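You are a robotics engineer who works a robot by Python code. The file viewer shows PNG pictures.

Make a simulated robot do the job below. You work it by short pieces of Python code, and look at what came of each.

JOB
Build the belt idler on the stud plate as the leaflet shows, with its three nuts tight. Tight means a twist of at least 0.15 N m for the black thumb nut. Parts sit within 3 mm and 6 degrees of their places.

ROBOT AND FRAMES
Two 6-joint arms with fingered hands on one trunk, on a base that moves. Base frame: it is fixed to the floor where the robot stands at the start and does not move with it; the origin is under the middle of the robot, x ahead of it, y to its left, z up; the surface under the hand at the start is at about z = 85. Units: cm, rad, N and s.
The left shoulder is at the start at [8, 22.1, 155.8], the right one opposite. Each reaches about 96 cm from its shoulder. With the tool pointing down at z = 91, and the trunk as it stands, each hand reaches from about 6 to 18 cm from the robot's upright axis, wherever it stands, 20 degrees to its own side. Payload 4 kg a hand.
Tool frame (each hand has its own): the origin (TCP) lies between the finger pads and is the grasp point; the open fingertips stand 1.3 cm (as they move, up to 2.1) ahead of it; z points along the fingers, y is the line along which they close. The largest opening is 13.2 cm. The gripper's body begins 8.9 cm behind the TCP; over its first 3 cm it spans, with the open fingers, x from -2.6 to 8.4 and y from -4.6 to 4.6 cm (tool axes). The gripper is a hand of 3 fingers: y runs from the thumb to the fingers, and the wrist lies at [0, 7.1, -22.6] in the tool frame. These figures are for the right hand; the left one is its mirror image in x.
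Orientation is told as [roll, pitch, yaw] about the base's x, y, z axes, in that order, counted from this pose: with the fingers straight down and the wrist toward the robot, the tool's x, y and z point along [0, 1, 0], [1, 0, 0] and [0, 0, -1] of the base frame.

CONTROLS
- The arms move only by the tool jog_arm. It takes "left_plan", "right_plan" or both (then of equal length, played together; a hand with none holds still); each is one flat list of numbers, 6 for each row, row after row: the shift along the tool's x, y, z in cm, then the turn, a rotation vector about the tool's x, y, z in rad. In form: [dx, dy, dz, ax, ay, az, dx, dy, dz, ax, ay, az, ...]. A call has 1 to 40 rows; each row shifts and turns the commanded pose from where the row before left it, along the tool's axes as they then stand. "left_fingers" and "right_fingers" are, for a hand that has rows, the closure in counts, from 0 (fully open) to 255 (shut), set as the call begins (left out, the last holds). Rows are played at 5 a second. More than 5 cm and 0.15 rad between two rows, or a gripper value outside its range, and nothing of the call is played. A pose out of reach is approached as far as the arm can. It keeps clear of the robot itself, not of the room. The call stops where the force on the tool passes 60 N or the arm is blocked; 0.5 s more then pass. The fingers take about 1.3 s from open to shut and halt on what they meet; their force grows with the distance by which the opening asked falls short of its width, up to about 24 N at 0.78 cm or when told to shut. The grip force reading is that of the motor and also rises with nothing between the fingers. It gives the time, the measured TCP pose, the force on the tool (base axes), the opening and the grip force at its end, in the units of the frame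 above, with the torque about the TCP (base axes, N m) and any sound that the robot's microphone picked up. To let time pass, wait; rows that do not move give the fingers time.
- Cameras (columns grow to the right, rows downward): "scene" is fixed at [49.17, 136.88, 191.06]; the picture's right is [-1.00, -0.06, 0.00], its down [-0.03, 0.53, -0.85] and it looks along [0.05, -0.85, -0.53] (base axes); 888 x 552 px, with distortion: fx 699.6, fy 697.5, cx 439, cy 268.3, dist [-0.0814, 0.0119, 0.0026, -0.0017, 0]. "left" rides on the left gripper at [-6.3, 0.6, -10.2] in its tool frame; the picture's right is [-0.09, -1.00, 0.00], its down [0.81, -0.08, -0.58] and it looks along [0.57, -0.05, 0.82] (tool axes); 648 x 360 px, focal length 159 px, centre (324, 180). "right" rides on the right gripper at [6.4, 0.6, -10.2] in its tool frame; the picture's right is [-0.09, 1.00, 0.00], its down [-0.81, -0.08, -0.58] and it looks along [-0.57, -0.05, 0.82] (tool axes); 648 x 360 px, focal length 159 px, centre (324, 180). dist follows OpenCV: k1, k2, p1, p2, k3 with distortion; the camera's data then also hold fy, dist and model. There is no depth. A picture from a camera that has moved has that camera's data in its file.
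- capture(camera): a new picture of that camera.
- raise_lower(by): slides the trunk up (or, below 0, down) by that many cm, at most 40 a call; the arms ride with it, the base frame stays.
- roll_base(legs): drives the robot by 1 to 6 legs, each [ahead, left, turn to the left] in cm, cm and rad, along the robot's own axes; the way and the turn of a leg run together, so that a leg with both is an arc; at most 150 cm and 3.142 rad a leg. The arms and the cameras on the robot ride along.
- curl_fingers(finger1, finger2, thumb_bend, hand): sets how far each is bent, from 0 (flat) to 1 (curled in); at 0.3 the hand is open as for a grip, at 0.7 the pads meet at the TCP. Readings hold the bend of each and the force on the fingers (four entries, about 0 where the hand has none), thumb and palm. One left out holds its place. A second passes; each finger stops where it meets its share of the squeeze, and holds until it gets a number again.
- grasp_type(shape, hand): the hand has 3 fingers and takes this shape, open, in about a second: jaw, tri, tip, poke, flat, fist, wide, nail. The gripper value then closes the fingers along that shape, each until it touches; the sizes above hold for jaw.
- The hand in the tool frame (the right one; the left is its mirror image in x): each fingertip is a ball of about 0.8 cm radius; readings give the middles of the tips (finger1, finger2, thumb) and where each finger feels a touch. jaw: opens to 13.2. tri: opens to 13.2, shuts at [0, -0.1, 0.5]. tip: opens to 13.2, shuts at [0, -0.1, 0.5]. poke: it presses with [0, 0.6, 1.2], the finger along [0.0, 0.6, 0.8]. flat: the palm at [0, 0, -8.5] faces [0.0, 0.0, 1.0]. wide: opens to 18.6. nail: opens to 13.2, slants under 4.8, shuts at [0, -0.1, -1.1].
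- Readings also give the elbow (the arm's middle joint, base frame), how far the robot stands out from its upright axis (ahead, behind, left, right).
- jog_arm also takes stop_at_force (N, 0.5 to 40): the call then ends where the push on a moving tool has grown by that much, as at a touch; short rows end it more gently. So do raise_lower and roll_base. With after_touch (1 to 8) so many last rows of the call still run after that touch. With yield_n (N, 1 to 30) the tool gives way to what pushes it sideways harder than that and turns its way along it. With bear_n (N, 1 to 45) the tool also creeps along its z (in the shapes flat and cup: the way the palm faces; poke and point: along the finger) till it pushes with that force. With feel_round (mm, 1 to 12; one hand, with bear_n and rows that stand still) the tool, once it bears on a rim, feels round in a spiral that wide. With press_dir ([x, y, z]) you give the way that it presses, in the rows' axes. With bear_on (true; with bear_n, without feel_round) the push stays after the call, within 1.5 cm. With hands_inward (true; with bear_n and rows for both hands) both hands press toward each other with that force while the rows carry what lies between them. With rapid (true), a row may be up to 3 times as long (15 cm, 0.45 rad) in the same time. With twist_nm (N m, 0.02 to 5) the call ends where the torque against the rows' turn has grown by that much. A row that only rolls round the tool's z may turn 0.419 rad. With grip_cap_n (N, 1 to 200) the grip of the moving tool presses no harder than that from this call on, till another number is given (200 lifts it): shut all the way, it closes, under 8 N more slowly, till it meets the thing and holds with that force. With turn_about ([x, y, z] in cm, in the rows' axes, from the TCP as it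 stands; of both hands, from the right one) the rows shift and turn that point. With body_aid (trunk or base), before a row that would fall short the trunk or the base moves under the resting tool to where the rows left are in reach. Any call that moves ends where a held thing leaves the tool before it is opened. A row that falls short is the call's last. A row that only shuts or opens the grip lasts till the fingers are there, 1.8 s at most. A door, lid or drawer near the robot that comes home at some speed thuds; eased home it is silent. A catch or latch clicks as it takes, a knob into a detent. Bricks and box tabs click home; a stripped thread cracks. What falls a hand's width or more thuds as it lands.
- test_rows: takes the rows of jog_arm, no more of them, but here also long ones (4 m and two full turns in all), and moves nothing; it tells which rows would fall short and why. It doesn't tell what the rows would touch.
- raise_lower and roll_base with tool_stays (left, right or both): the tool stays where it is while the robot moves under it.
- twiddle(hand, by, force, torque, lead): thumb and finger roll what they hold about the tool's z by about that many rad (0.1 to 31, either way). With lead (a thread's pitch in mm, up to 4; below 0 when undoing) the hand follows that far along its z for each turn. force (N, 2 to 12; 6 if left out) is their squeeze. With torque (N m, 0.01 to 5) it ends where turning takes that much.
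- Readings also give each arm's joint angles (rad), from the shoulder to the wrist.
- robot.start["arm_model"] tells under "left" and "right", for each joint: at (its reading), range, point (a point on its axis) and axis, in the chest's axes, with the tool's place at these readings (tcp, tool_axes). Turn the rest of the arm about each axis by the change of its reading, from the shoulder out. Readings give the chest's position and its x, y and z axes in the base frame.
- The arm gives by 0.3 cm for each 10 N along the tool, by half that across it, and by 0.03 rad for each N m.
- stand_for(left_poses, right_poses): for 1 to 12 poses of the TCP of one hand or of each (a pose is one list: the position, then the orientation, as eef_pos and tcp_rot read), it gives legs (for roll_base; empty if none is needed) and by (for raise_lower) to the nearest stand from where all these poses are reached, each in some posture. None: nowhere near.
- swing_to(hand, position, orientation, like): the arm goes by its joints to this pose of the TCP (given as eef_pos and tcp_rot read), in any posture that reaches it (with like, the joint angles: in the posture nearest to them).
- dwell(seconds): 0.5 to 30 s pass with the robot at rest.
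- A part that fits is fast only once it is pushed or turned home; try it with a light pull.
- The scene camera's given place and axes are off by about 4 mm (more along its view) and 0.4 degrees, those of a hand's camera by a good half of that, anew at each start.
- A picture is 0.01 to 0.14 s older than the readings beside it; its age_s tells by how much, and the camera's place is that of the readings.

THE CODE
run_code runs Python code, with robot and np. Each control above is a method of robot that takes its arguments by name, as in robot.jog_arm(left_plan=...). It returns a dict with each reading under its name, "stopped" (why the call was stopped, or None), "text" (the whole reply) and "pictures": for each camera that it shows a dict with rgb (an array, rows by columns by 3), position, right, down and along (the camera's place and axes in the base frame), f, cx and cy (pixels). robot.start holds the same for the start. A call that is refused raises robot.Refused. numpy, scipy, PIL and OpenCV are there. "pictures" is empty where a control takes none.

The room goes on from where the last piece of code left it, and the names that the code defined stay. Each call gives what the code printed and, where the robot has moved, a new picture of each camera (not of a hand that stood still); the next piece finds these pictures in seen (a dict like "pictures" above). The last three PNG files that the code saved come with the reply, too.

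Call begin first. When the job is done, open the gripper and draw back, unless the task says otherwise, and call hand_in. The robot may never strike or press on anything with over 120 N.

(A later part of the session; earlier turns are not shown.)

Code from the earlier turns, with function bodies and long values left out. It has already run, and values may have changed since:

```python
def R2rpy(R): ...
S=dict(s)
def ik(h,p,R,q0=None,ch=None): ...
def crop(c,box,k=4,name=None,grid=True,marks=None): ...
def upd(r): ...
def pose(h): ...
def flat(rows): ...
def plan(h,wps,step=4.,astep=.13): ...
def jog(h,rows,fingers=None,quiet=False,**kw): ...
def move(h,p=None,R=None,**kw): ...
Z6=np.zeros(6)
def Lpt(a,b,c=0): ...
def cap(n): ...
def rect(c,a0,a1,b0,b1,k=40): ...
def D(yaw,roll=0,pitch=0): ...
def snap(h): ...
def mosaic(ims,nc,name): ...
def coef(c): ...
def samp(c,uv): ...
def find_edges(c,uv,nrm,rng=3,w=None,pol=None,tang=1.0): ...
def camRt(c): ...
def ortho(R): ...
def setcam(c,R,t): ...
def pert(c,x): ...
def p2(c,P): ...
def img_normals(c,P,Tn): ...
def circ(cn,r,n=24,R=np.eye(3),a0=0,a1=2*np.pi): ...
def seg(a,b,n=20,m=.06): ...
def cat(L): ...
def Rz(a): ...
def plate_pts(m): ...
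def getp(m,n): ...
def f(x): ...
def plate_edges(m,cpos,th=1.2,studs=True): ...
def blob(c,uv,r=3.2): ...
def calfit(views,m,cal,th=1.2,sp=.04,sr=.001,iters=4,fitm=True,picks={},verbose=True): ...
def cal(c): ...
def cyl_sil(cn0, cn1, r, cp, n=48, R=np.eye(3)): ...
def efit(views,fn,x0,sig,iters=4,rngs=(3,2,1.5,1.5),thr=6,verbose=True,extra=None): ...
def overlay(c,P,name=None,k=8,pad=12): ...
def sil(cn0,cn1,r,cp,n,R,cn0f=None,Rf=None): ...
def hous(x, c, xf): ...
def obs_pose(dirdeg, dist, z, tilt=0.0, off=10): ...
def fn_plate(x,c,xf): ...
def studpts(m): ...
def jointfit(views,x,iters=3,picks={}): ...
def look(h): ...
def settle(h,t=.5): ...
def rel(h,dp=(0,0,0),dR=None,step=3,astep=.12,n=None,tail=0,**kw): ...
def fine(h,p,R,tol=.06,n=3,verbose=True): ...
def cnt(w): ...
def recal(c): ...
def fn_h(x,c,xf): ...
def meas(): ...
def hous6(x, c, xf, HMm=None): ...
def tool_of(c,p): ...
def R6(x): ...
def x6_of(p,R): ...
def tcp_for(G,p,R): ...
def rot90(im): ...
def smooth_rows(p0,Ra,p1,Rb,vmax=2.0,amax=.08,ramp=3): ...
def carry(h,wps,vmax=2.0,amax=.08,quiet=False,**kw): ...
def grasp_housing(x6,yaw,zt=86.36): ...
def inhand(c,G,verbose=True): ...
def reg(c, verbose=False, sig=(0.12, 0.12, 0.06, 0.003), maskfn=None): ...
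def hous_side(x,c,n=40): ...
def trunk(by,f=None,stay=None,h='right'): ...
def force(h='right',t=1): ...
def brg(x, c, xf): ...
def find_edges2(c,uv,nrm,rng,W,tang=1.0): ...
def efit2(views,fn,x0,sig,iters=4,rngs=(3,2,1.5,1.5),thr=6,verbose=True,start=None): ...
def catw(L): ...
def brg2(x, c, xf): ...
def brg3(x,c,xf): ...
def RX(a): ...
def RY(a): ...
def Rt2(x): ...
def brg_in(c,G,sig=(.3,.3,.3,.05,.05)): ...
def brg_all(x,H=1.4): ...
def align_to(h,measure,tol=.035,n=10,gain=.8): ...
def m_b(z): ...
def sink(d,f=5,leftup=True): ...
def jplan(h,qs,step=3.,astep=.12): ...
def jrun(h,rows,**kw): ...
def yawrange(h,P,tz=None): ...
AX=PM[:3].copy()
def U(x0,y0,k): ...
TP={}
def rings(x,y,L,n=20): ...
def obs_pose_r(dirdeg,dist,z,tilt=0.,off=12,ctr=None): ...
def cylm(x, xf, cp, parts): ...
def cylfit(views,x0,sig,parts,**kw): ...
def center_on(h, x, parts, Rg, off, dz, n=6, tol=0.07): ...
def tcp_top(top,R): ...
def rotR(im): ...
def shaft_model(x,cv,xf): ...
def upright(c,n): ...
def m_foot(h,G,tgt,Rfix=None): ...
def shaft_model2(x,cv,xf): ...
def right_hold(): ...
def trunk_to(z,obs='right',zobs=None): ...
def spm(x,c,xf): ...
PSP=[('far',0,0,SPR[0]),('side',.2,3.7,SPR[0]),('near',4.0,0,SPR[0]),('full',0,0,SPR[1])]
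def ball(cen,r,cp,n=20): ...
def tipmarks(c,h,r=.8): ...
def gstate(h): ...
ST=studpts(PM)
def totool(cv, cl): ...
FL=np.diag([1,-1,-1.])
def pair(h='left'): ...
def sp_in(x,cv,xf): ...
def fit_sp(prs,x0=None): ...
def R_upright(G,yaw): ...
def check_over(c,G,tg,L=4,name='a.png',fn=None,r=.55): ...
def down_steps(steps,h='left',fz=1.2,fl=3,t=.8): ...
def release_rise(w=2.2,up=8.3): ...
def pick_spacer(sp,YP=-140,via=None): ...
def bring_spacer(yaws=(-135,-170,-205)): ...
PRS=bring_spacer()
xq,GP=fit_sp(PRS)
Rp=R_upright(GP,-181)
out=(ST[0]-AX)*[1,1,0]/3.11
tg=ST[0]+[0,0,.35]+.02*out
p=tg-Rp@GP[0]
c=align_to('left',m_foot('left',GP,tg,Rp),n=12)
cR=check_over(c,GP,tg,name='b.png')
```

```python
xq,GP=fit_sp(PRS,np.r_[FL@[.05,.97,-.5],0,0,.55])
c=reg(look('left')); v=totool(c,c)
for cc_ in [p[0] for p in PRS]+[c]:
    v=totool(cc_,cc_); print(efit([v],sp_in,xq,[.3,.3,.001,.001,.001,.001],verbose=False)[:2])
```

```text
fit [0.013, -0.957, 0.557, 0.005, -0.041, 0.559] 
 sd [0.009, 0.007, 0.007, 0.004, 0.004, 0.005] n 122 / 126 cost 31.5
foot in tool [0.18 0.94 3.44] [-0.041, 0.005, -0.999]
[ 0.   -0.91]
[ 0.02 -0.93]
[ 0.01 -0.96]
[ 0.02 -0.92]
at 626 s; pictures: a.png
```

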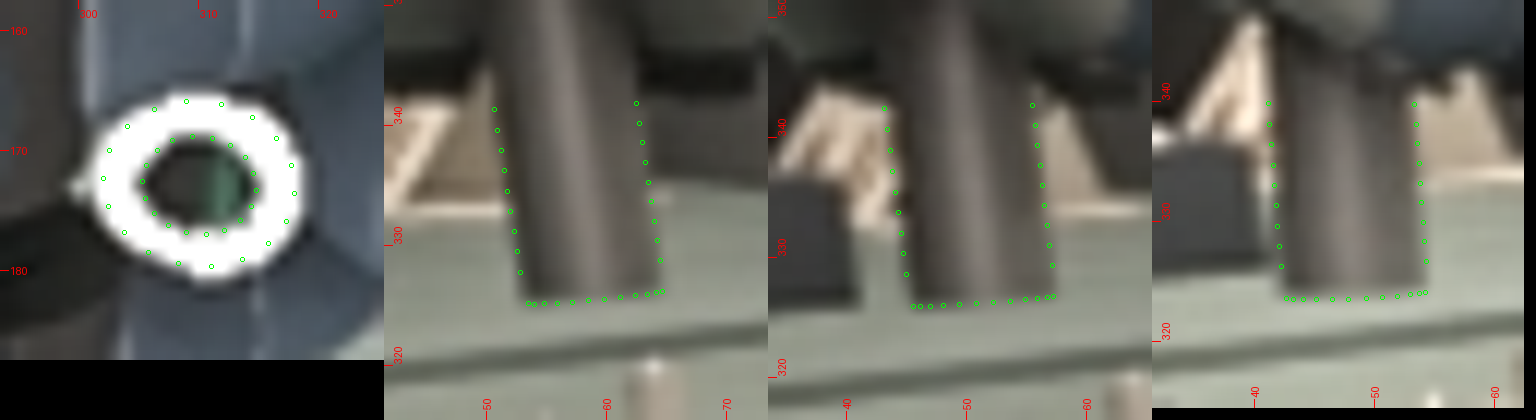

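```python
Rp=R_upright(GP,-170); p=tg-Rp@GP[0]
carry('left',[(p+[0,0,.8],Rp)],vmax=.6,amax=.05,quiet=True)
c=align_to('left',m_foot('left',GP,tg,Rp),n=12)
cR=check_over(c,GP,tg,name='b.png'); gstate('left')
v=totool(c,c); print(efit([v],sp_in,xq,[.3,.3,.001,.001,.001,.001],verbose=False)[:2])
```

```text
err [ 0.07 -0.01 -1.07] [0.0, 0.0, 0.0]
  err [ 0.1  -0.09  0.04] [0.0, 0.0, 0.0]
  err [-0.09  0.01 -0.06] [-0.003, -0.005, -0.001]
  err [-0.04  0.05 -0.07] [0.0, 0.0, 0.0]
  err [0.02 0.06 0.04] [0.0, 0.0, 0.0]
  err [0.01 0.05 0.06] [0.0, 0.0, 0.0]
  err [-0.1   0.05  0.03] [0.0, 0.0, 0.0]
  err [-0.02  0.03  0.03] [0.0, 0.0, 0.0]
  err [-0.04 -0.1  -0.02] [0.0, 0.0, 0.0]
  err [ 0.09 -0.07 -0.01] [0.0, 0.0, 0.0]
  err [ 0.06 -0.01 -0.01] [0.0, 0.0, 0.0]
  err [-0.06  0.01 -0.01] [0.0, 0.0, 0.0]
   tips [[-1.26, 0.62, 0.57], [1.14, 0.33, 0.39], [0.01, -0.31, 0.31]] F [2.1, 2.0, 0.0, 0.0, 1.5, 0.0] gf 3.8 w 0.0 touch [[-0.5, 1.02, 0.09], [0.61, 0.9, 0.08], [-0.05, 0.4, 0.24]]
[ 0.01 -0.92]
at 641 s; pictures: scene, left, b.png
```

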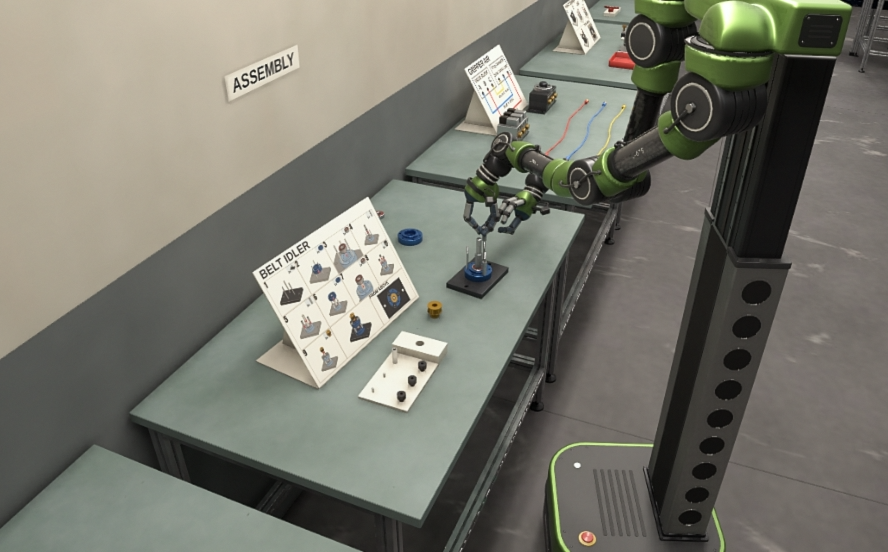

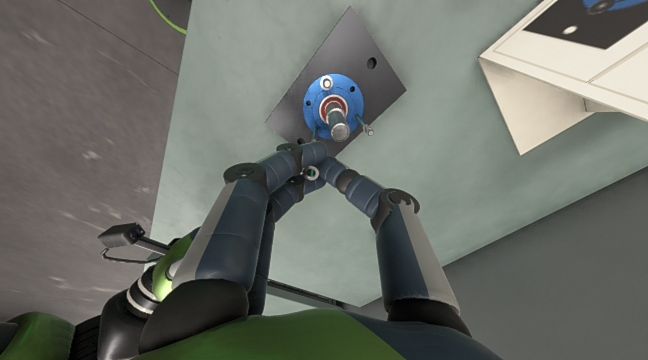

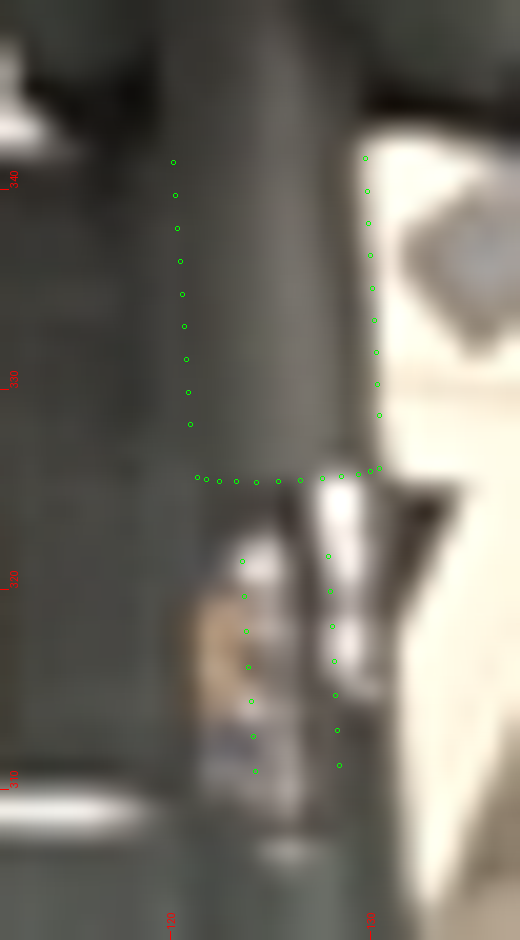

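```python
c=align_to('left',m_foot('left',GP,tg,Rp),n=14,gain=.5,tol=.04)
ok=down_steps([.3,.2,.25,.5,.7],fz=.8)
cR=look('right'); rotR(crop(cR,(290,95,360,155),12,grid=False)).save('a.png')
if ok:
    p,R=pose('right'); carry('right',[(p+[0,0,7.5],None)],vmax=1,quiet=True)
    ok=down_steps([1.5,1.5,1.5,.5,.3,.25,.15,.15])
    c=reg(look('left')); print('foot',c['tp']+c['tR']@GP[0]-ST[0]*[1,1,0])
    cR=look('right'); rotR(crop(cR,(265,80,350,160),11,grid=False)).save('b.png')
```

```text
err [-0.07  0.01  0.01] [0.0, 0.0, 0.0]
  err [ 0.04  0.06 -0.1 ] [0.0, 0.0, 0.0]
  err [ 0.04 -0.11  0.03] [0.0, 0.0, 0.0]
  err [-0.09  0.02 -0.06] [0.0, 0.0, 0.0]
  err [ 0.    0.04 -0.07] [0.0, 0.0, 0.0]
  err [0.   0.08 0.03] [0.0, 0.0, 0.0]
  err [0.04 0.05 0.04] [0.0, 0.0, 0.0]
  err [ 0.02 -0.07  0.  ] [0.0, 0.0, 0.0]
  err [-0.01 -0.01 -0.02] [0.0, 0.0, 0.0]
  down 0.30 z 99.25 F [ 0.06 -0.29 -0.11] [2.1, 2.0, 0.0, 0.2, 1.5, 0.0]  []
  down 0.50 z 99.10 F [ 0.05  0.28 -0.28] [2.1, 2.0, 0.1, 0.1, 1.5, 0.0]  []
  down 0.75 z 98.91 F [ 0.13  0.07 -0.18] [2.2, 2.0, 0.0, 0.0, 1.5, 0.0]  []
  down 1.25 z 98.32 F [ 0.27 -0.02 -0.18] [2.2, 2.1, 0.1, 0.0, 1.6, 0.1]  []
  down 1.95 z 97.59 F [ 0.42 -0.51 -0.36] [2.1, 2.0, 0.1, 0.0, 1.5, 0.0]  []
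  down 1.50 z 96.13 F [-0.19 -0.13  0.07] [2.2, 2.2, 0.0, 0.0, 1.5, 0.0]  []
  down 3.00 z 94.67 F [-0.17 -0.13 -0.02] [2.2, 2.2, 0.1, 0.0, 1.4, 0.1]  []
  down 4.50 z 93.20 F [-0.24  0.01  0.13] [2.3, 2.1, 0.0, 0.0, 1.5, 0.0]  []
  down 5.00 z 92.71 F [-0.24 -0.28  0.15] [2.1, 2.3, 0.0, 0.1, 1.4, 0.1]  []
  down 5.30 z 92.36 F [ 0.16 -0.14  0.11] [2.3, 2.2, 0.1, 0.0, 1.4, 0.0]  []
  down 5.55 z 92.17 F [ 0.1   0.17 -0.23] [2.3, 2.2, 0.0, 0.1, 1.4, 0.0]  []
  down 5.70 z 91.95 F [ 0.03 -0.02  0.46] [2.4, 2.1, 0.1, 0.1, 1.6, 0.1]  []
  down 5.85 z 91.92 F [-0.03 -0.42  1.64] [2.3, 2.5, 0.0, 0.0, 1.6, 0.0]  []
foot [ 0.01  0.03 88.43]
at 676 s; pictures: scene, right, left, a.png, b.png
```

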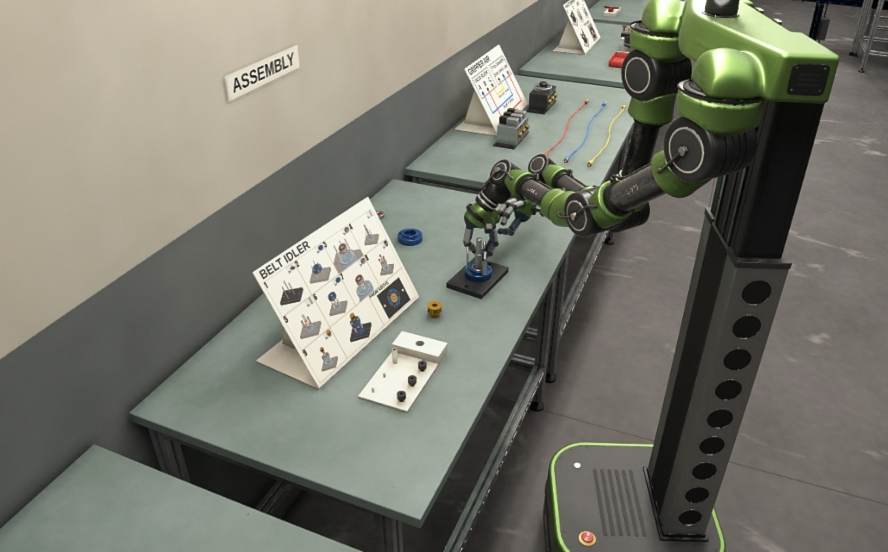

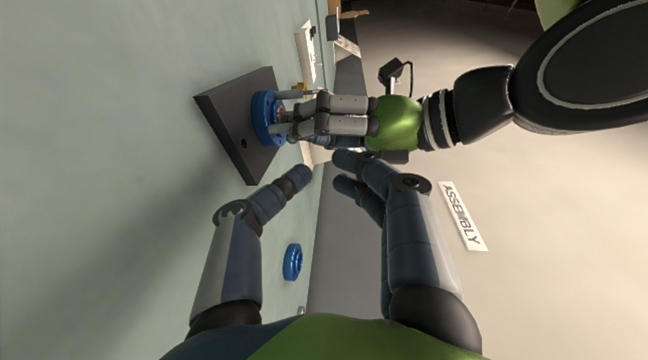

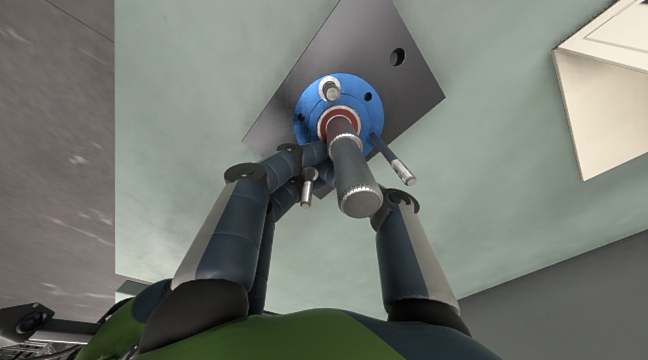

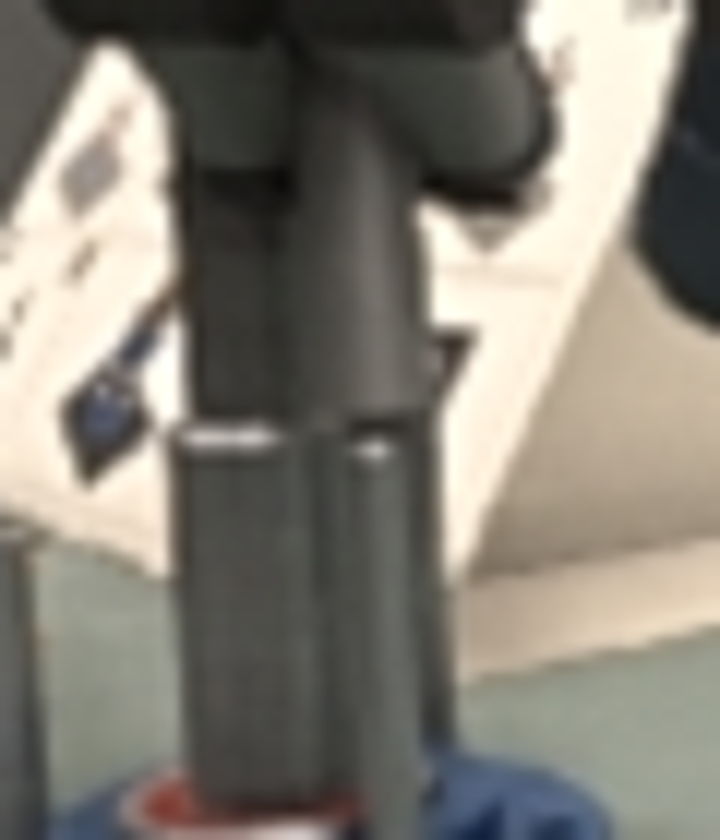

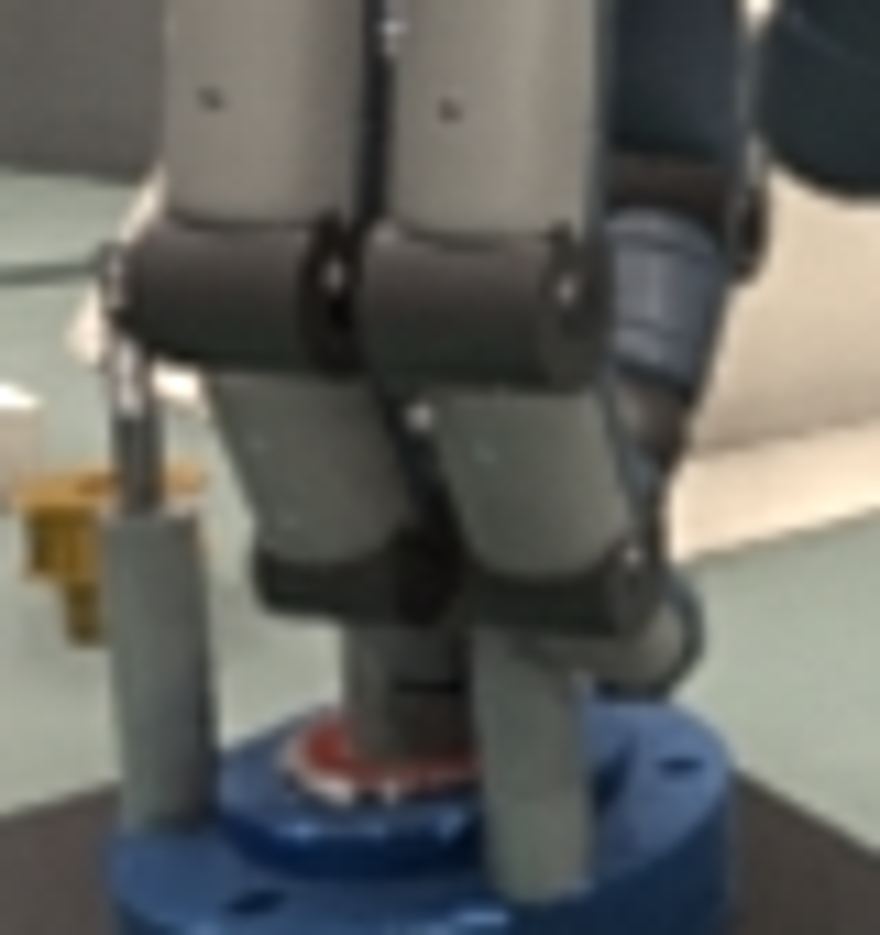

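```python
release_rise(3.0)
carry('left',[([46.5,-28,103],None),([48,-5,106],D(-150))],vmax=3,quiet=True)
for tz in (153,148): print(tz,'tray',yawrange('left',[66.65,11.67,89.4],tz),'| plate hi',yawrange('left',[50.7,-26,100],tz),'| plate lo',yawrange('left',[50.7,-26,92],tz-8))
q1,e,m=ik('left',np.array([50,8,108.]),D(100),[0,.4,0,1.2,.6,-1.3,2]); print(q1,e,m,S['left_joint angles'])
qm=(np.array(S['left_joint angles'])+q1)/2; qm[5]=-1.5; qm[1]-=.25; qm[3]+=.15
rows,pts=jplan('left',[qm,q1])
for p,R in pts[::4]: print(p,R2rpy(R),'cam',p+R@[-8,0,-10])
print(robot.test_rows(left_plan=flat(rows[:40]))['text'],len(rows))
for d in (245,252):
    p,R=obs_pose_r(d,22,96.5,.12); print(d,p,ik('right',p,R))
```

```text
meanF [-0.15, -0.15, 0.31] M [0.03, 0.01, -0.02] fingers [0.1, 0.0, 0.0, 0.1, 0.0, 0.0] w 3.06
left t 684.1 pos [ 47.12 -28.53  99.87] rot [-0.038, -0.005, -2.965] F [0.1, 0.0, -0.5] M [-0.01, -0.01, -0.01] w 3.06 gf 0.0 stop None
153 tray -240(0.76+) -225(0.79+) -210(0.43+) -180(0.15-) -165(0.55-) -150(0.83-) -135(0.72-) -120(0.55-) 90(0.33+) 105(0.61+) 120(0.76+) | plate hi -240(0.14+) -210(0.28-) -195(0.60-) -180(0.81-) -165(0.69-) -150(0.57-) -135(0.34-) 45(0.50+) 60(0.62+) 75(0.74+) 90(0.77+) 105(0.47+) 120(0.14+) | plate lo -240(0.14+) -210(0.28-) -195(0.60-) -180(0.81-) -165(0.69-) -150(0.57-) -135(0.34-) 45(0.50+) 60(0.62+) 75(0.74+) 90(0.77+) 105(0.47+) 120(0.14+)
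148 tray -240(0.84+) -225(0.69+) -210(0.36+) -180(0.11-) -165(0.47-) -150(0.78-) -135(0.80-) -120(0.66-) -105(0.54-) -90(0.46-) 75(0.47+) 90(0.58+) 105(0.70+) 120(0.84+) | plate hi -240(0.11+) -210(0.24-) -195(0.54-) -180(0.68-) -165(0.56-) -150(0.44-) -135(0.33-) -120(0.27-) 30(0.29+) 45(0.38+) 60(0.49+) 75(0.61+) 90(0.70+) 105(0.42+) 120(0.11+) | plate lo -240(0.11+) -210(0.24-) -195(0.54-) -180(0.68-) -165(0.56-) -150(0.44-) -135(0.33-) -120(0.27-) 30(0.29+) 45(0.38+) 60(0.49+) 75(0.61+) 90(0.70+) 105(0.42+) 120(0.11+)
[-0.17  0.16  0.    1.91  0.66 -1.75  2.15] 2.2836227747405e-14 0.25618545726150366 [-0.733, 0.239, 0.0, 1.745, -0.66, -1.696, -2.07]
[ 48.3   -5.43 105.44] [ 0.08 -0.03 -2.55] cam [ 43.62   1.97 114.79]
[ 49.61  -7.24 104.91] [ 0.34 -0.2  -2.26] cam [ 42.09   0.73 111.54]
[ 51.41  -7.88 105.59] [ 0.52 -0.44 -1.98] cam [ 41.29  -1.27 109.83]
[ 53.35  -6.92 106.83] [ 0.59 -0.72 -1.67] cam [ 41.43  -3.24 109.7 ]
[ 54.96  -4.36 107.94] [ 0.47 -0.99 -1.2 ] cam [ 42.49  -4.41 110.86]
[ 55.7   -0.57 108.33] [-0.04 -1.13 -0.38] cam [ 44.23  -4.17 112.75]
[ 57.39   2.62 108.37] [-0.5  -0.97  0.4 ] cam [ 48.67  -3.41 115.55]
[ 57.57   5.54 107.67] [-0.6  -0.69  0.83] cam [ 52.78  -1.14 117.5 ]
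[ 56.32   7.58 106.84] [-0.52 -0.42  1.14] cam [ 55.97   2.08 118.4 ]
[ 54.01   8.47 106.54] [-0.33 -0.18  1.4 ] cam [ 57.88   5.58 118.4 ]
[ 51.13   8.31 107.35] [-0.07 -0.03  1.68] cam [ 58.36   8.81 117.91]
every row is in reach
left fingertips at the last pose, as now bent (base frame): [[53.0, 10.7, 106.9], [50.6, 10.6, 106.5], [52.0, 6.0, 106.5]] 42
245 [ 46.7  -37.61  94.68] (array([ 0.82,  0.46,  0.  ,  0.68,  0.6 , -1.62, -2.28]), np.float64(1.3755871337893934e-10), np.float64(0.3907690257241565))
252 [ 48.12 -37.64  94.68] (array([ 0.77,  0.72,  0.  ,  0.21,  0.57, -1.47, -2.45]), np.float64(0.1955402488997155), np.float64(0.17648440993419598))
at 690 s; pictures: scene, right, left
```

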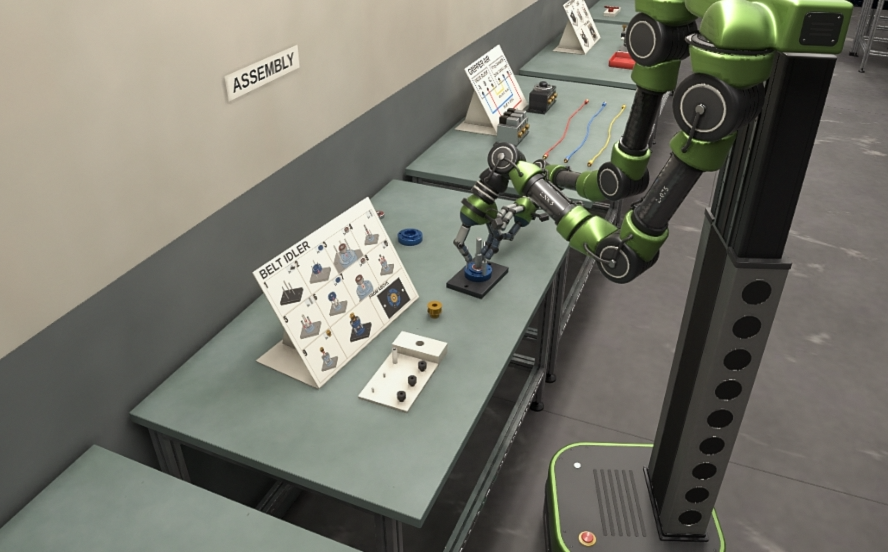

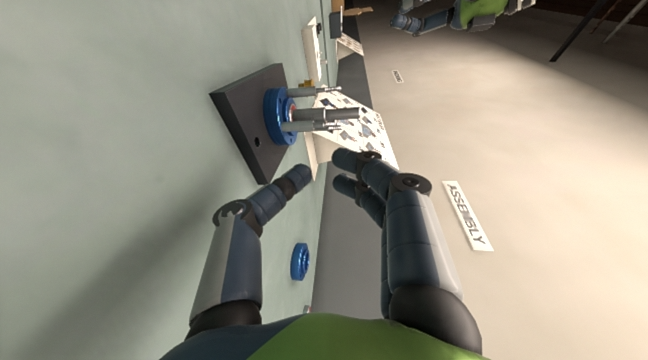

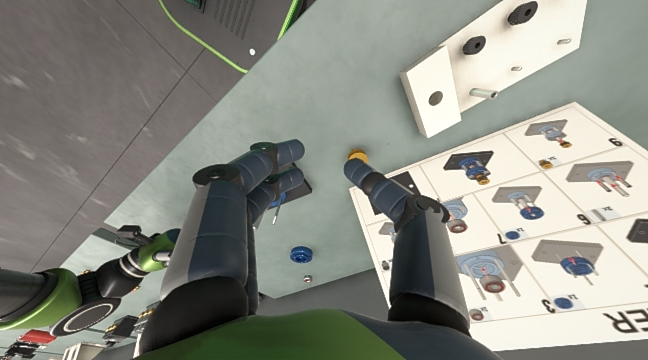

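```python
jrun('left',rows)
pO,RO=obs_pose_r(243,23,96.5,.12); right_hold()
trunk_to(148)
pick_spacer(TP['sp1'],YP=132,via=[([62,10,100],D(125))])
```

```text
left t 699.2 pos [ 51.67   8.37 107.12] rot [-0.139, -0.056, 1.612] F [-0.4, -0.2, 0.5] M [0.02, -0.03, 0.0] w 3.06 gf 0.0 stop None
left t 700.1 pos [ 50.35   8.15 108.09] rot [-0.001, -0.004, 1.746] F [0.3, -0.2, 0.5] M [0.0, 0.01, -0.01] w 3.06 gf 0.1 stop None
left t 705.7 pos [ 50.27   8.16 101.96] rot [-0.001, -0.006, 1.748] F [0.2, 0.1, 0.3] M [0.01, 0.02, 0.01] w 3.06 gf 0.1 stop None
fit [66.481, 11.65, 89.782, 0.001, -0.001] 
 sd [0.009, 0.008, 0.01, 0.002, 0.002] n 74 / 78 cost 19.7
  err [ 0.15 -0.55 -3.67] [66.475, 11.648, 89.785, 0.001, -0.001]
  err [0.01 0.04 0.05] [66.541, 11.674, 89.79, 0.002, -0.003]
   tips [[-1.17, 0.43, 0.41], [1.14, 0.86, 0.52], [0.04, -0.73, 0.35]] F [1.8, 2.9, 0.0, 0.0, 3.1, 0.1] gf 4.4 w 0.03 touch [[-0.47, 0.42, 0.47], [0.56, 0.56, 0.55], [0.09, -0.14, 0.4]]
left t 717.4 pos [66.74 11.28 89.79] rot [0.002, -0.051, 2.307] F [0.3, -0.6, 1.3] M [0.02, 0.0, -0.02] w 0.03 gf 3.9 stop None
left t 718.5 pos [66.88 11.2  90.39] rot [0.002, -0.051, 2.309] F [0.0, -0.3, -0.4] M [0.02, -0.02, 0.01] w 0.03 gf 3.8 stop None
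left t 719.6 pos [66.95 11.23 91.17] rot [0.002, -0.051, 2.309] F [-0.5, -0.4, -0.3] M [0.0, -0.01, -0.02] w 0.03 gf 3.7 stop None
   meanF [0.24, 0.03, -0.18] M [-0.03, 0.02, 0.0] fingers [1.8, 2.9, 0.0, 0.0, 3.2, 0.2] w 0.03
   tips [[-1.17, 0.43, 0.41], [1.14, 0.86, 0.52], [0.04, -0.73, 0.35]] F [1.8, 2.9, 0.0, 0.0, 3.2, 0.2] gf 3.9 w 0.03 touch [[-0.48, 0.37, 0.49], [0.64, 0.61, 0.47], [0.14, -0.04, 0.37]]
at 721 s; pictures: scene, right, left, c.png, a.png
```

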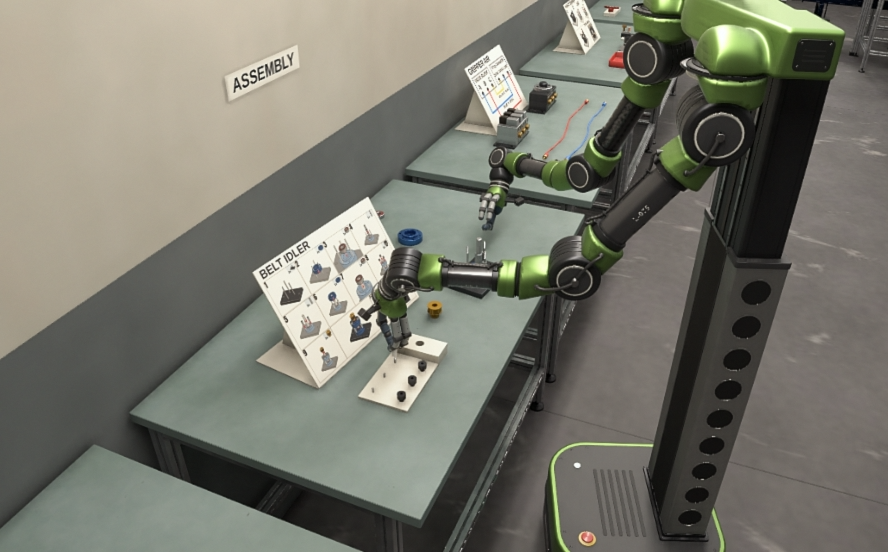

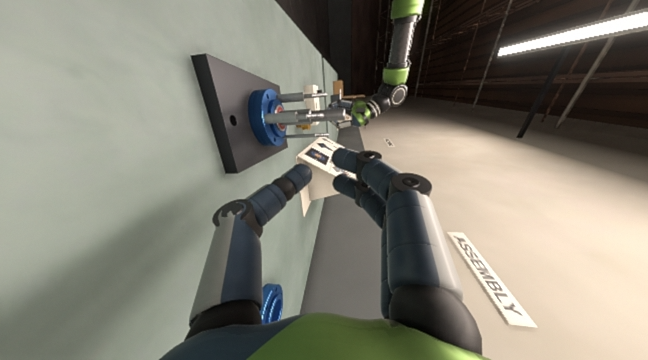

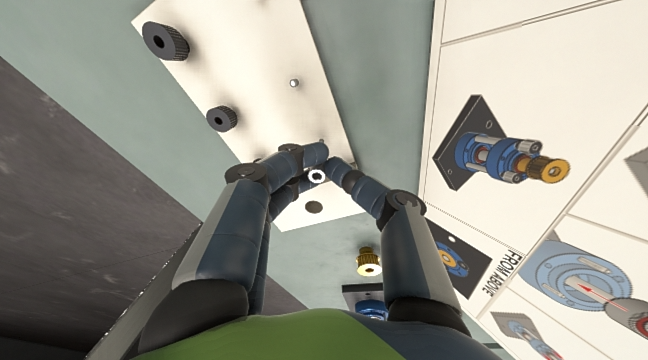

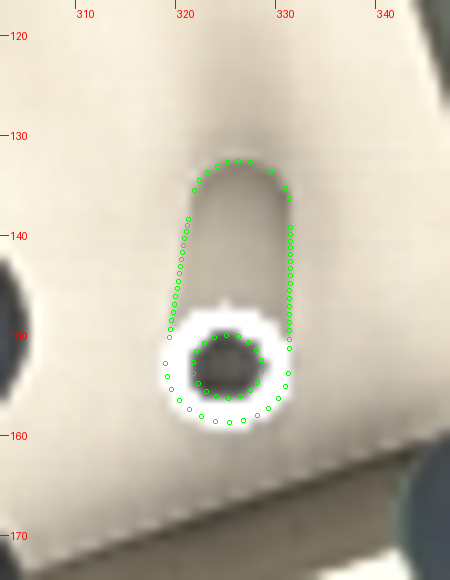

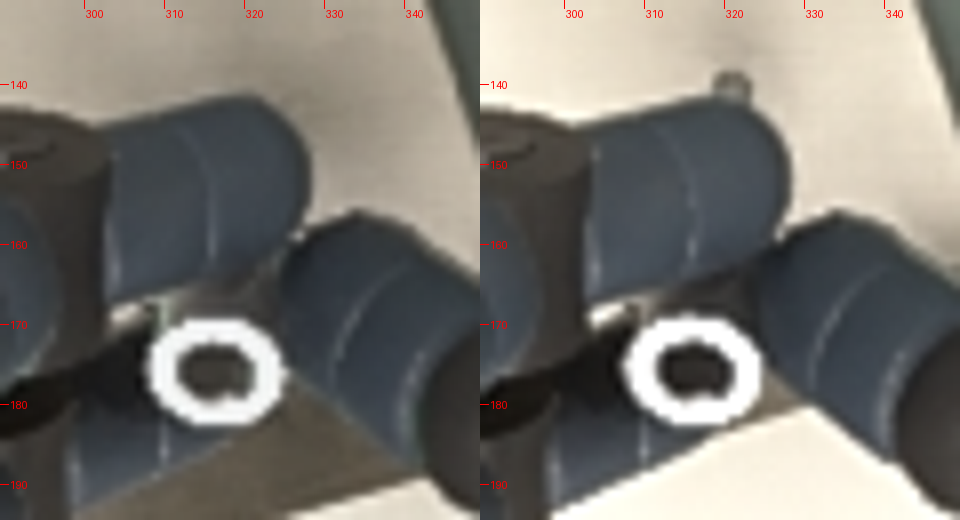

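```python
p,R=pose('left'); carry('left',[(p+[0,0,5],None)],vmax=.8,quiet=True)
carry('left',[([55,0,99],D(115)@RX(-.05)),([43.8,-20.8,99.5],D(95)@RX(-.05))],vmax=1.3,quiet=True); gstate('left')
trunk_to(152.5)
PRS=[]
for yaw in (100,70,42):
    carry('left',[([43.8,-20.8,99.5],D(yaw)@RX(-.05))],vmax=1,amax=.06,quiet=True); PRS.append(pair()); print(PRS[-1][0]['regd'],PRS[-1][0]['ok'].sum())
gstate('left')
def init_top(c,z=.55):
    v=totool(c,c); best=None
    for y in np.arange(-1.2,-.2,.05):
        for x in np.arange(-.3,.31,.05):
            o=np.array([x,y,z]); g=[samp(v,p2(v,circ(o,r,16)[0])).mean() for r in (.12,.44,.68)]
            sc_=2*g[1]-g[0]-g[2]
            if best is None or sc_>best[0]: best=(sc_,o)
    return best[1]
t=init_top(PRS[-1][0]); print(t)
xq,GP=fit_sp(PRS,np.r_[t,.05,0,.55])
```

```text
tips [[-1.17, 0.43, 0.41], [1.14, 0.86, 0.52], [0.04, -0.73, 0.35]] F [1.7, 2.8, 0.0, 0.0, 3.1, 0.1] gf 3.4 w 0.06 touch [[-0.51, 0.4, 0.54], [0.62, 0.66, 0.49], [0.08, -0.16, 0.35]]
left t 732.5 pos [ 43.8  -20.83 102.67] rot [0.002, -0.051, 1.655] F [1.1, -0.3, 0.7] M [-0.01, -0.01, 0.0] w 0.06 gf 4.3 stop None
[0.08 0.09 0.01 0.  ] 123
[0.   0.03 0.07 0.  ] 121
[-0.12  0.09 -0.04  0.  ] 112
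   tips [[-1.17, 0.43, 0.41], [1.14, 0.86, 0.52], [0.04, -0.73, 0.35]] F [1.9, 2.9, 0.1, 0.1, 2.9, 0.0] gf 4.0 w 0.06 touch [[-0.5, 0.49, 0.53], [0.54, 0.68, 0.46], [0.09, -0.06, 0.43]]
[ 0.2  -0.5   0.55]
fit [0.087, -0.53, 0.73, 0.095, 0.047, 0.592] 
 sd [0.009, 0.007, 0.009, 0.006, 0.004, 0.007] n 120 / 126 cost 36.7
foot in tool [-0.1   0.15  3.25] [0.047, 0.095, -0.994]
at 743 s; pictures: scene, left, a.png
```

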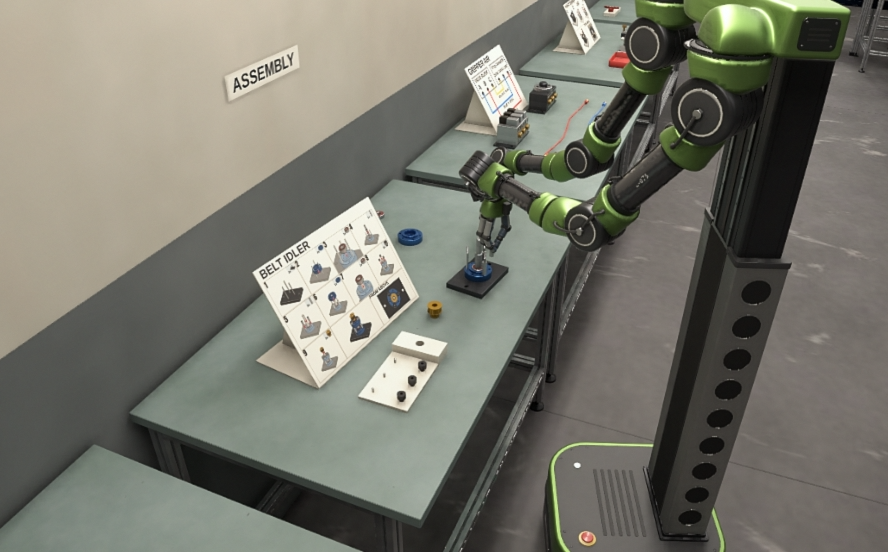

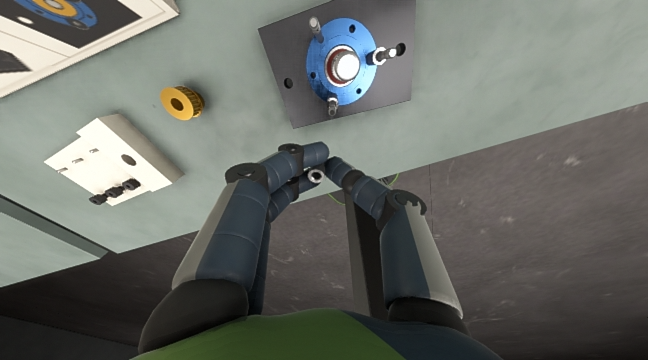

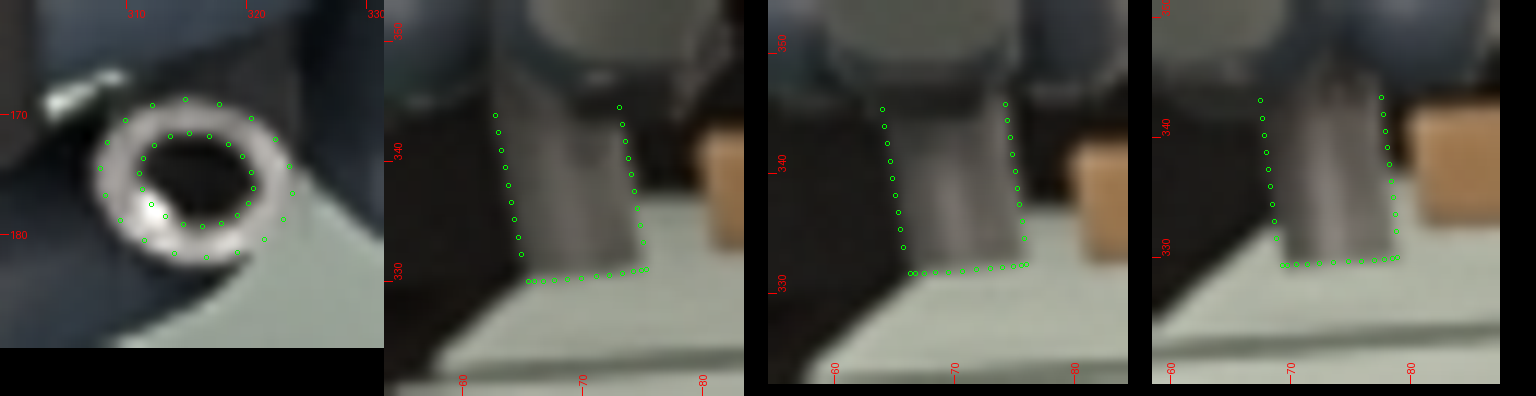

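```python
Rp=R_upright(GP,62); out=(ST[1]-AX)*[1,1,0]/3.11; tg=ST[1]+[0,0,.35]+.02*out
p=tg-Rp@GP[0]
carry('left',[([43.8,-20.8,102.8],Rp),([p[0],p[1],102.8],Rp),(p+[0,0,1],Rp)],vmax=1,amax=.06,quiet=True)
c=align_to('left',m_foot('left',GP,tg,Rp),n=16,gain=.6,tol=.04)
cR=check_over(c,GP,tg,name='b.png'); gstate('left')
v=totool(c,c); print(efit([v],sp_in,xq,[.3,.3,.001,.001,.001,.001],verbose=False)[:2],xq[:2])
```

```text
err [-0.05 -0.05 -1.09] [0.0, 0.0, 0.0]
  err [ 0.06  0.05 -0.05] [0.0, 0.0, 0.0]
  err [-0.01  0.   -0.02] [0.0, 0.0, 0.0]
   tips [[-1.17, 0.43, 0.41], [1.14, 0.86, 0.52], [0.04, -0.73, 0.35]] F [2.0, 2.8, 0.0, 0.0, 2.7, 0.1] gf 3.8 w 0.06 touch [[-0.48, 0.43, 0.56], [0.54, 0.61, 0.48], [0.12, -0.11, 0.32]]
[ 0.11 -0.56] [ 0.09 -0.53]
at 752 s; pictures: scene, left, b.png
```

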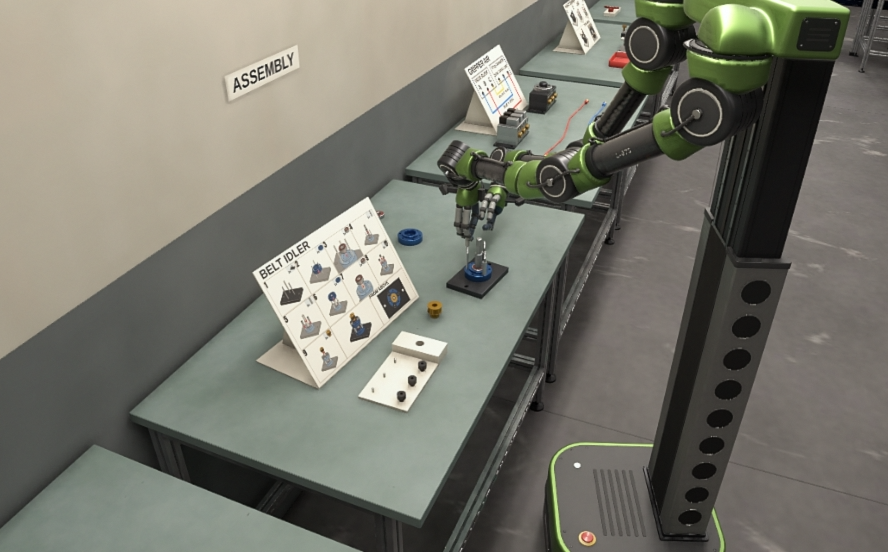

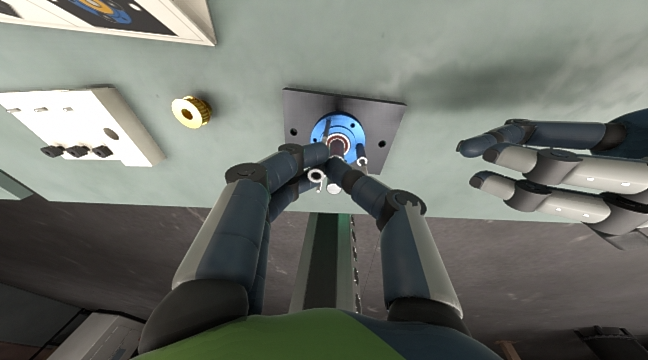

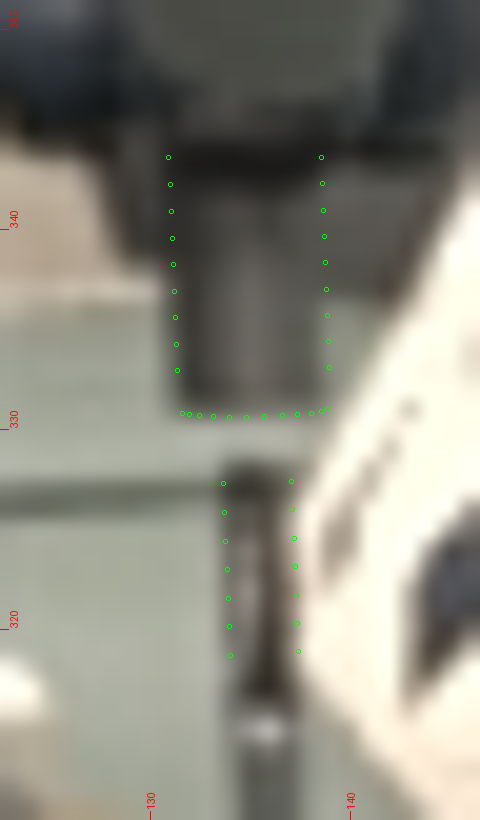

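```python
ok=down_steps([.3,.2,.25,.5,.7],fz=.8)
cR=look('right'); rotR(crop(cR,(300,100,370,160),10,grid=False)).save('a.png')
if ok:
    p,R=pose('right'); carry('right',[(p+[0,0,7],None)],vmax=1,quiet=True)
    ok=down_steps([1.5,1.5,1.5,.5,.3,.25,.15,.15])
    c=reg(look('left')); print('foot',c['tp']+c['tR']@GP[0]-ST[1]*[1,1,0])
    cR=look('right'); rotR(crop(cR,(265,80,350,160),11,grid=False)).save('b.png')
```

```text
down 0.30 z 99.13 F [-0.05  0.02  0.21] [2.0, 2.9, 0.0, 0.0, 2.8, 0.1]  []
  down 0.50 z 98.90 F [ 0.18 -0.14 -0.01] [2.1, 2.8, 0.1, 0.0, 2.8, 0.0]  []
  down 0.75 z 98.78 F [ 0.03 -0.16 -0.23] [2.1, 2.8, 0.0, 0.0, 2.9, 0.0]  []
  down 1.25 z 98.18 F [-0.07 -0.19  0.13] [2.2, 2.8, 0.0, 0.1, 2.8, 0.0]  []
  down 1.95 z 97.54 F [-0.08 -0.39  0.04] [2.2, 2.7, 0.1, 0.0, 2.7, 0.1]  []
  down 1.50 z 95.94 F [-0.23 -1.22  0.2 ] [2.5, 2.3, 0.0, 0.0, 3.3, 0.0]  []
  down 3.00 z 94.63 F [ 1.44 -2.09  0.57] [3.7, 2.2, 0.0, 0.0, 3.1, 0.0]  []
  down 4.50 z 93.02 F [-0.8  -1.83  0.62] [2.2, 2.2, 0.0, 0.0, 3.2, 0.0]  []
  down 5.00 z 92.49 F [-0.61 -0.79 -0.03] [2.1, 2.3, 0.0, 0.0, 2.2, 0.1]  []
  down 5.30 z 92.15 F [-0.73 -1.63  0.17] [2.3, 2.1, 0.0, 0.1, 2.5, 0.1]  []
  down 5.55 z 92.05 F [-1.36 -2.38 -0.05] [2.3, 2.2, 0.1, 0.1, 3.2, 0.0]  []
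  down 5.70 z 91.85 F [-1.04 -2.59  0.18] [2.5, 2.2, 0.1, 0.0, 3.3, 0.1]  []
  down 5.85 z 91.83 F [-1.2  -2.42  1.31] [2.3, 2.2, 0.1, 0.0, 3.4, 0.0]  []
foot [-0.01  0.04 88.46]
at 779 s; pictures: scene, right, left, a.png, b.png
```

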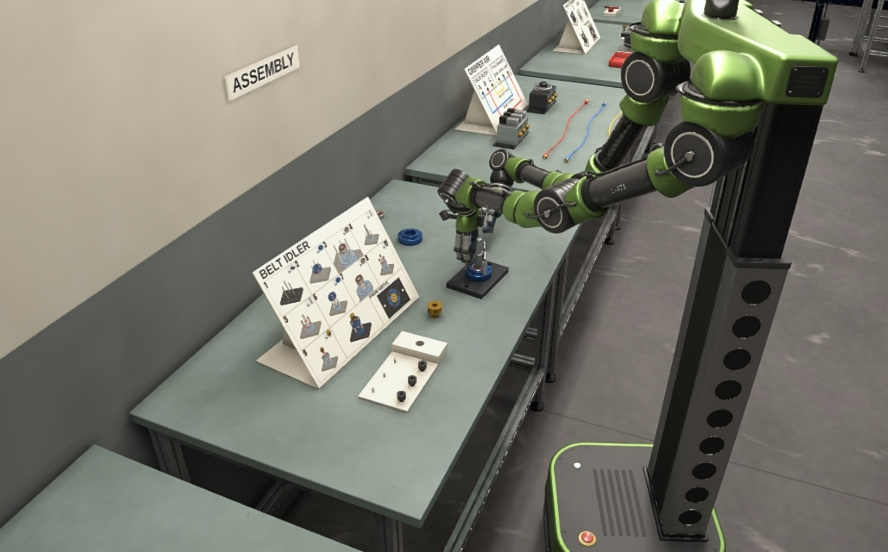

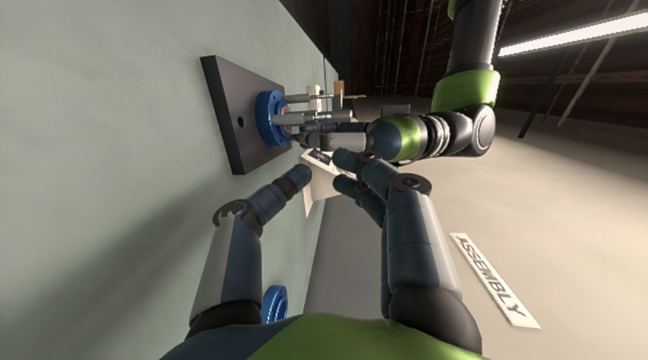

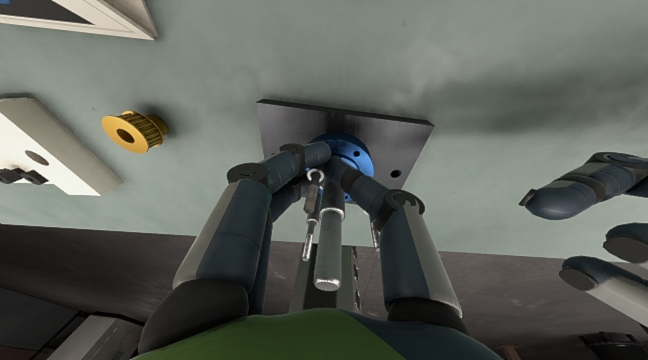

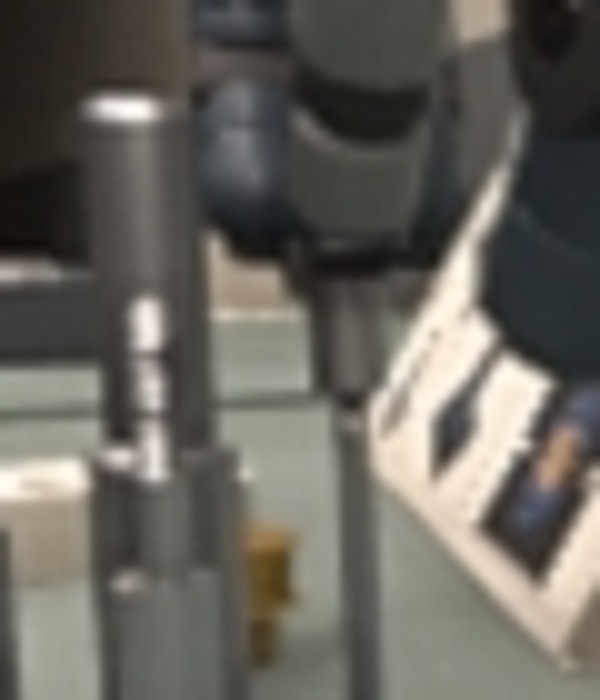

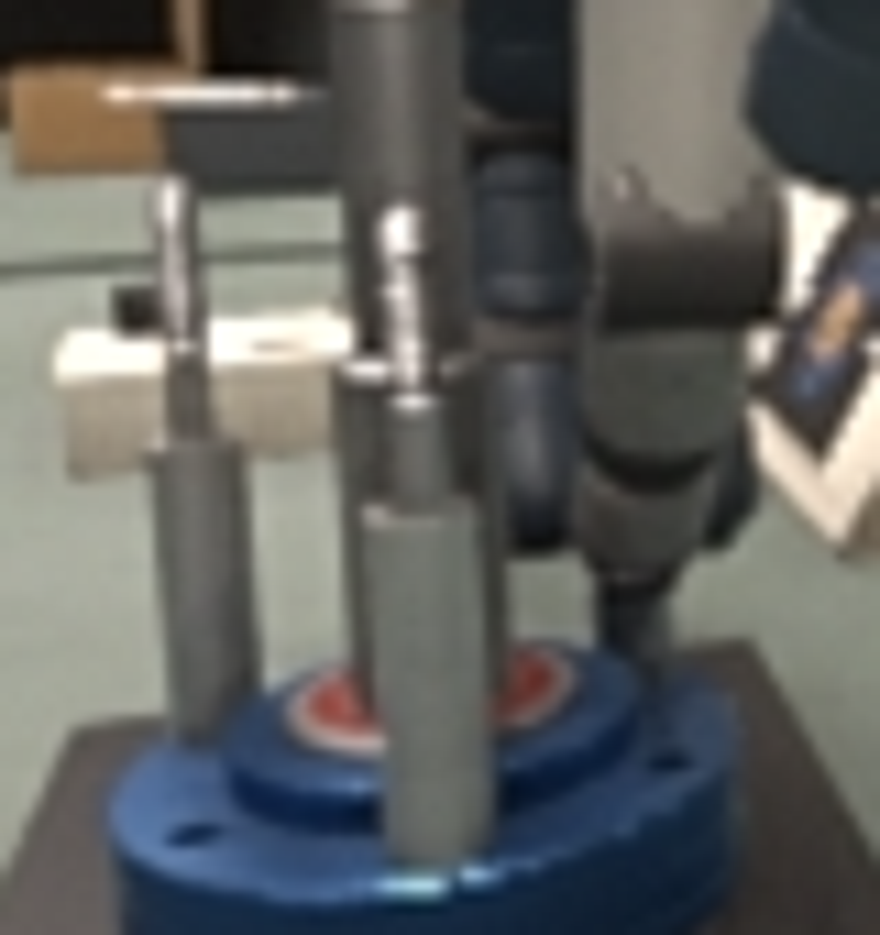

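```python
jog('left',[Z6]*3,fingers=cnt(2.6),quiet=True); force('left')
r=trunk(8.3,5,h='left'); assert not r['stopped']
right_hold()
carry('left',[([50.7,-26,103],None),([46,0,110],D(95))],vmax=3,quiet=True)
cR=reg(settle('right'))
mk=np.vstack([circ([*p[:2],92.42],.565,10)[0] for p in ST]+[circ([*p[:2],88.42],.565,10)[0] for p in ST])
rotR(crop(cR,(255,75,365,155),10,grid=False,marks=p2(cR,mk))).save('a.png')
```

```text
meanF [0.05, 0.06, 0.0] M [0.01, 0.03, -0.03] fingers [0.0, 0.0, 0.1, 0.1, 0.0, 0.1] w 2.49
left t 786.8 pos [ 50.45 -26.14  99.78] rot [0.051, -0.093, 1.082] F [0.0, -0.5, -0.2] M [0.0, -0.01, 0.02] w 2.49 gf 0.1 stop None
at 795 s; pictures: scene, right, left, a.png
```

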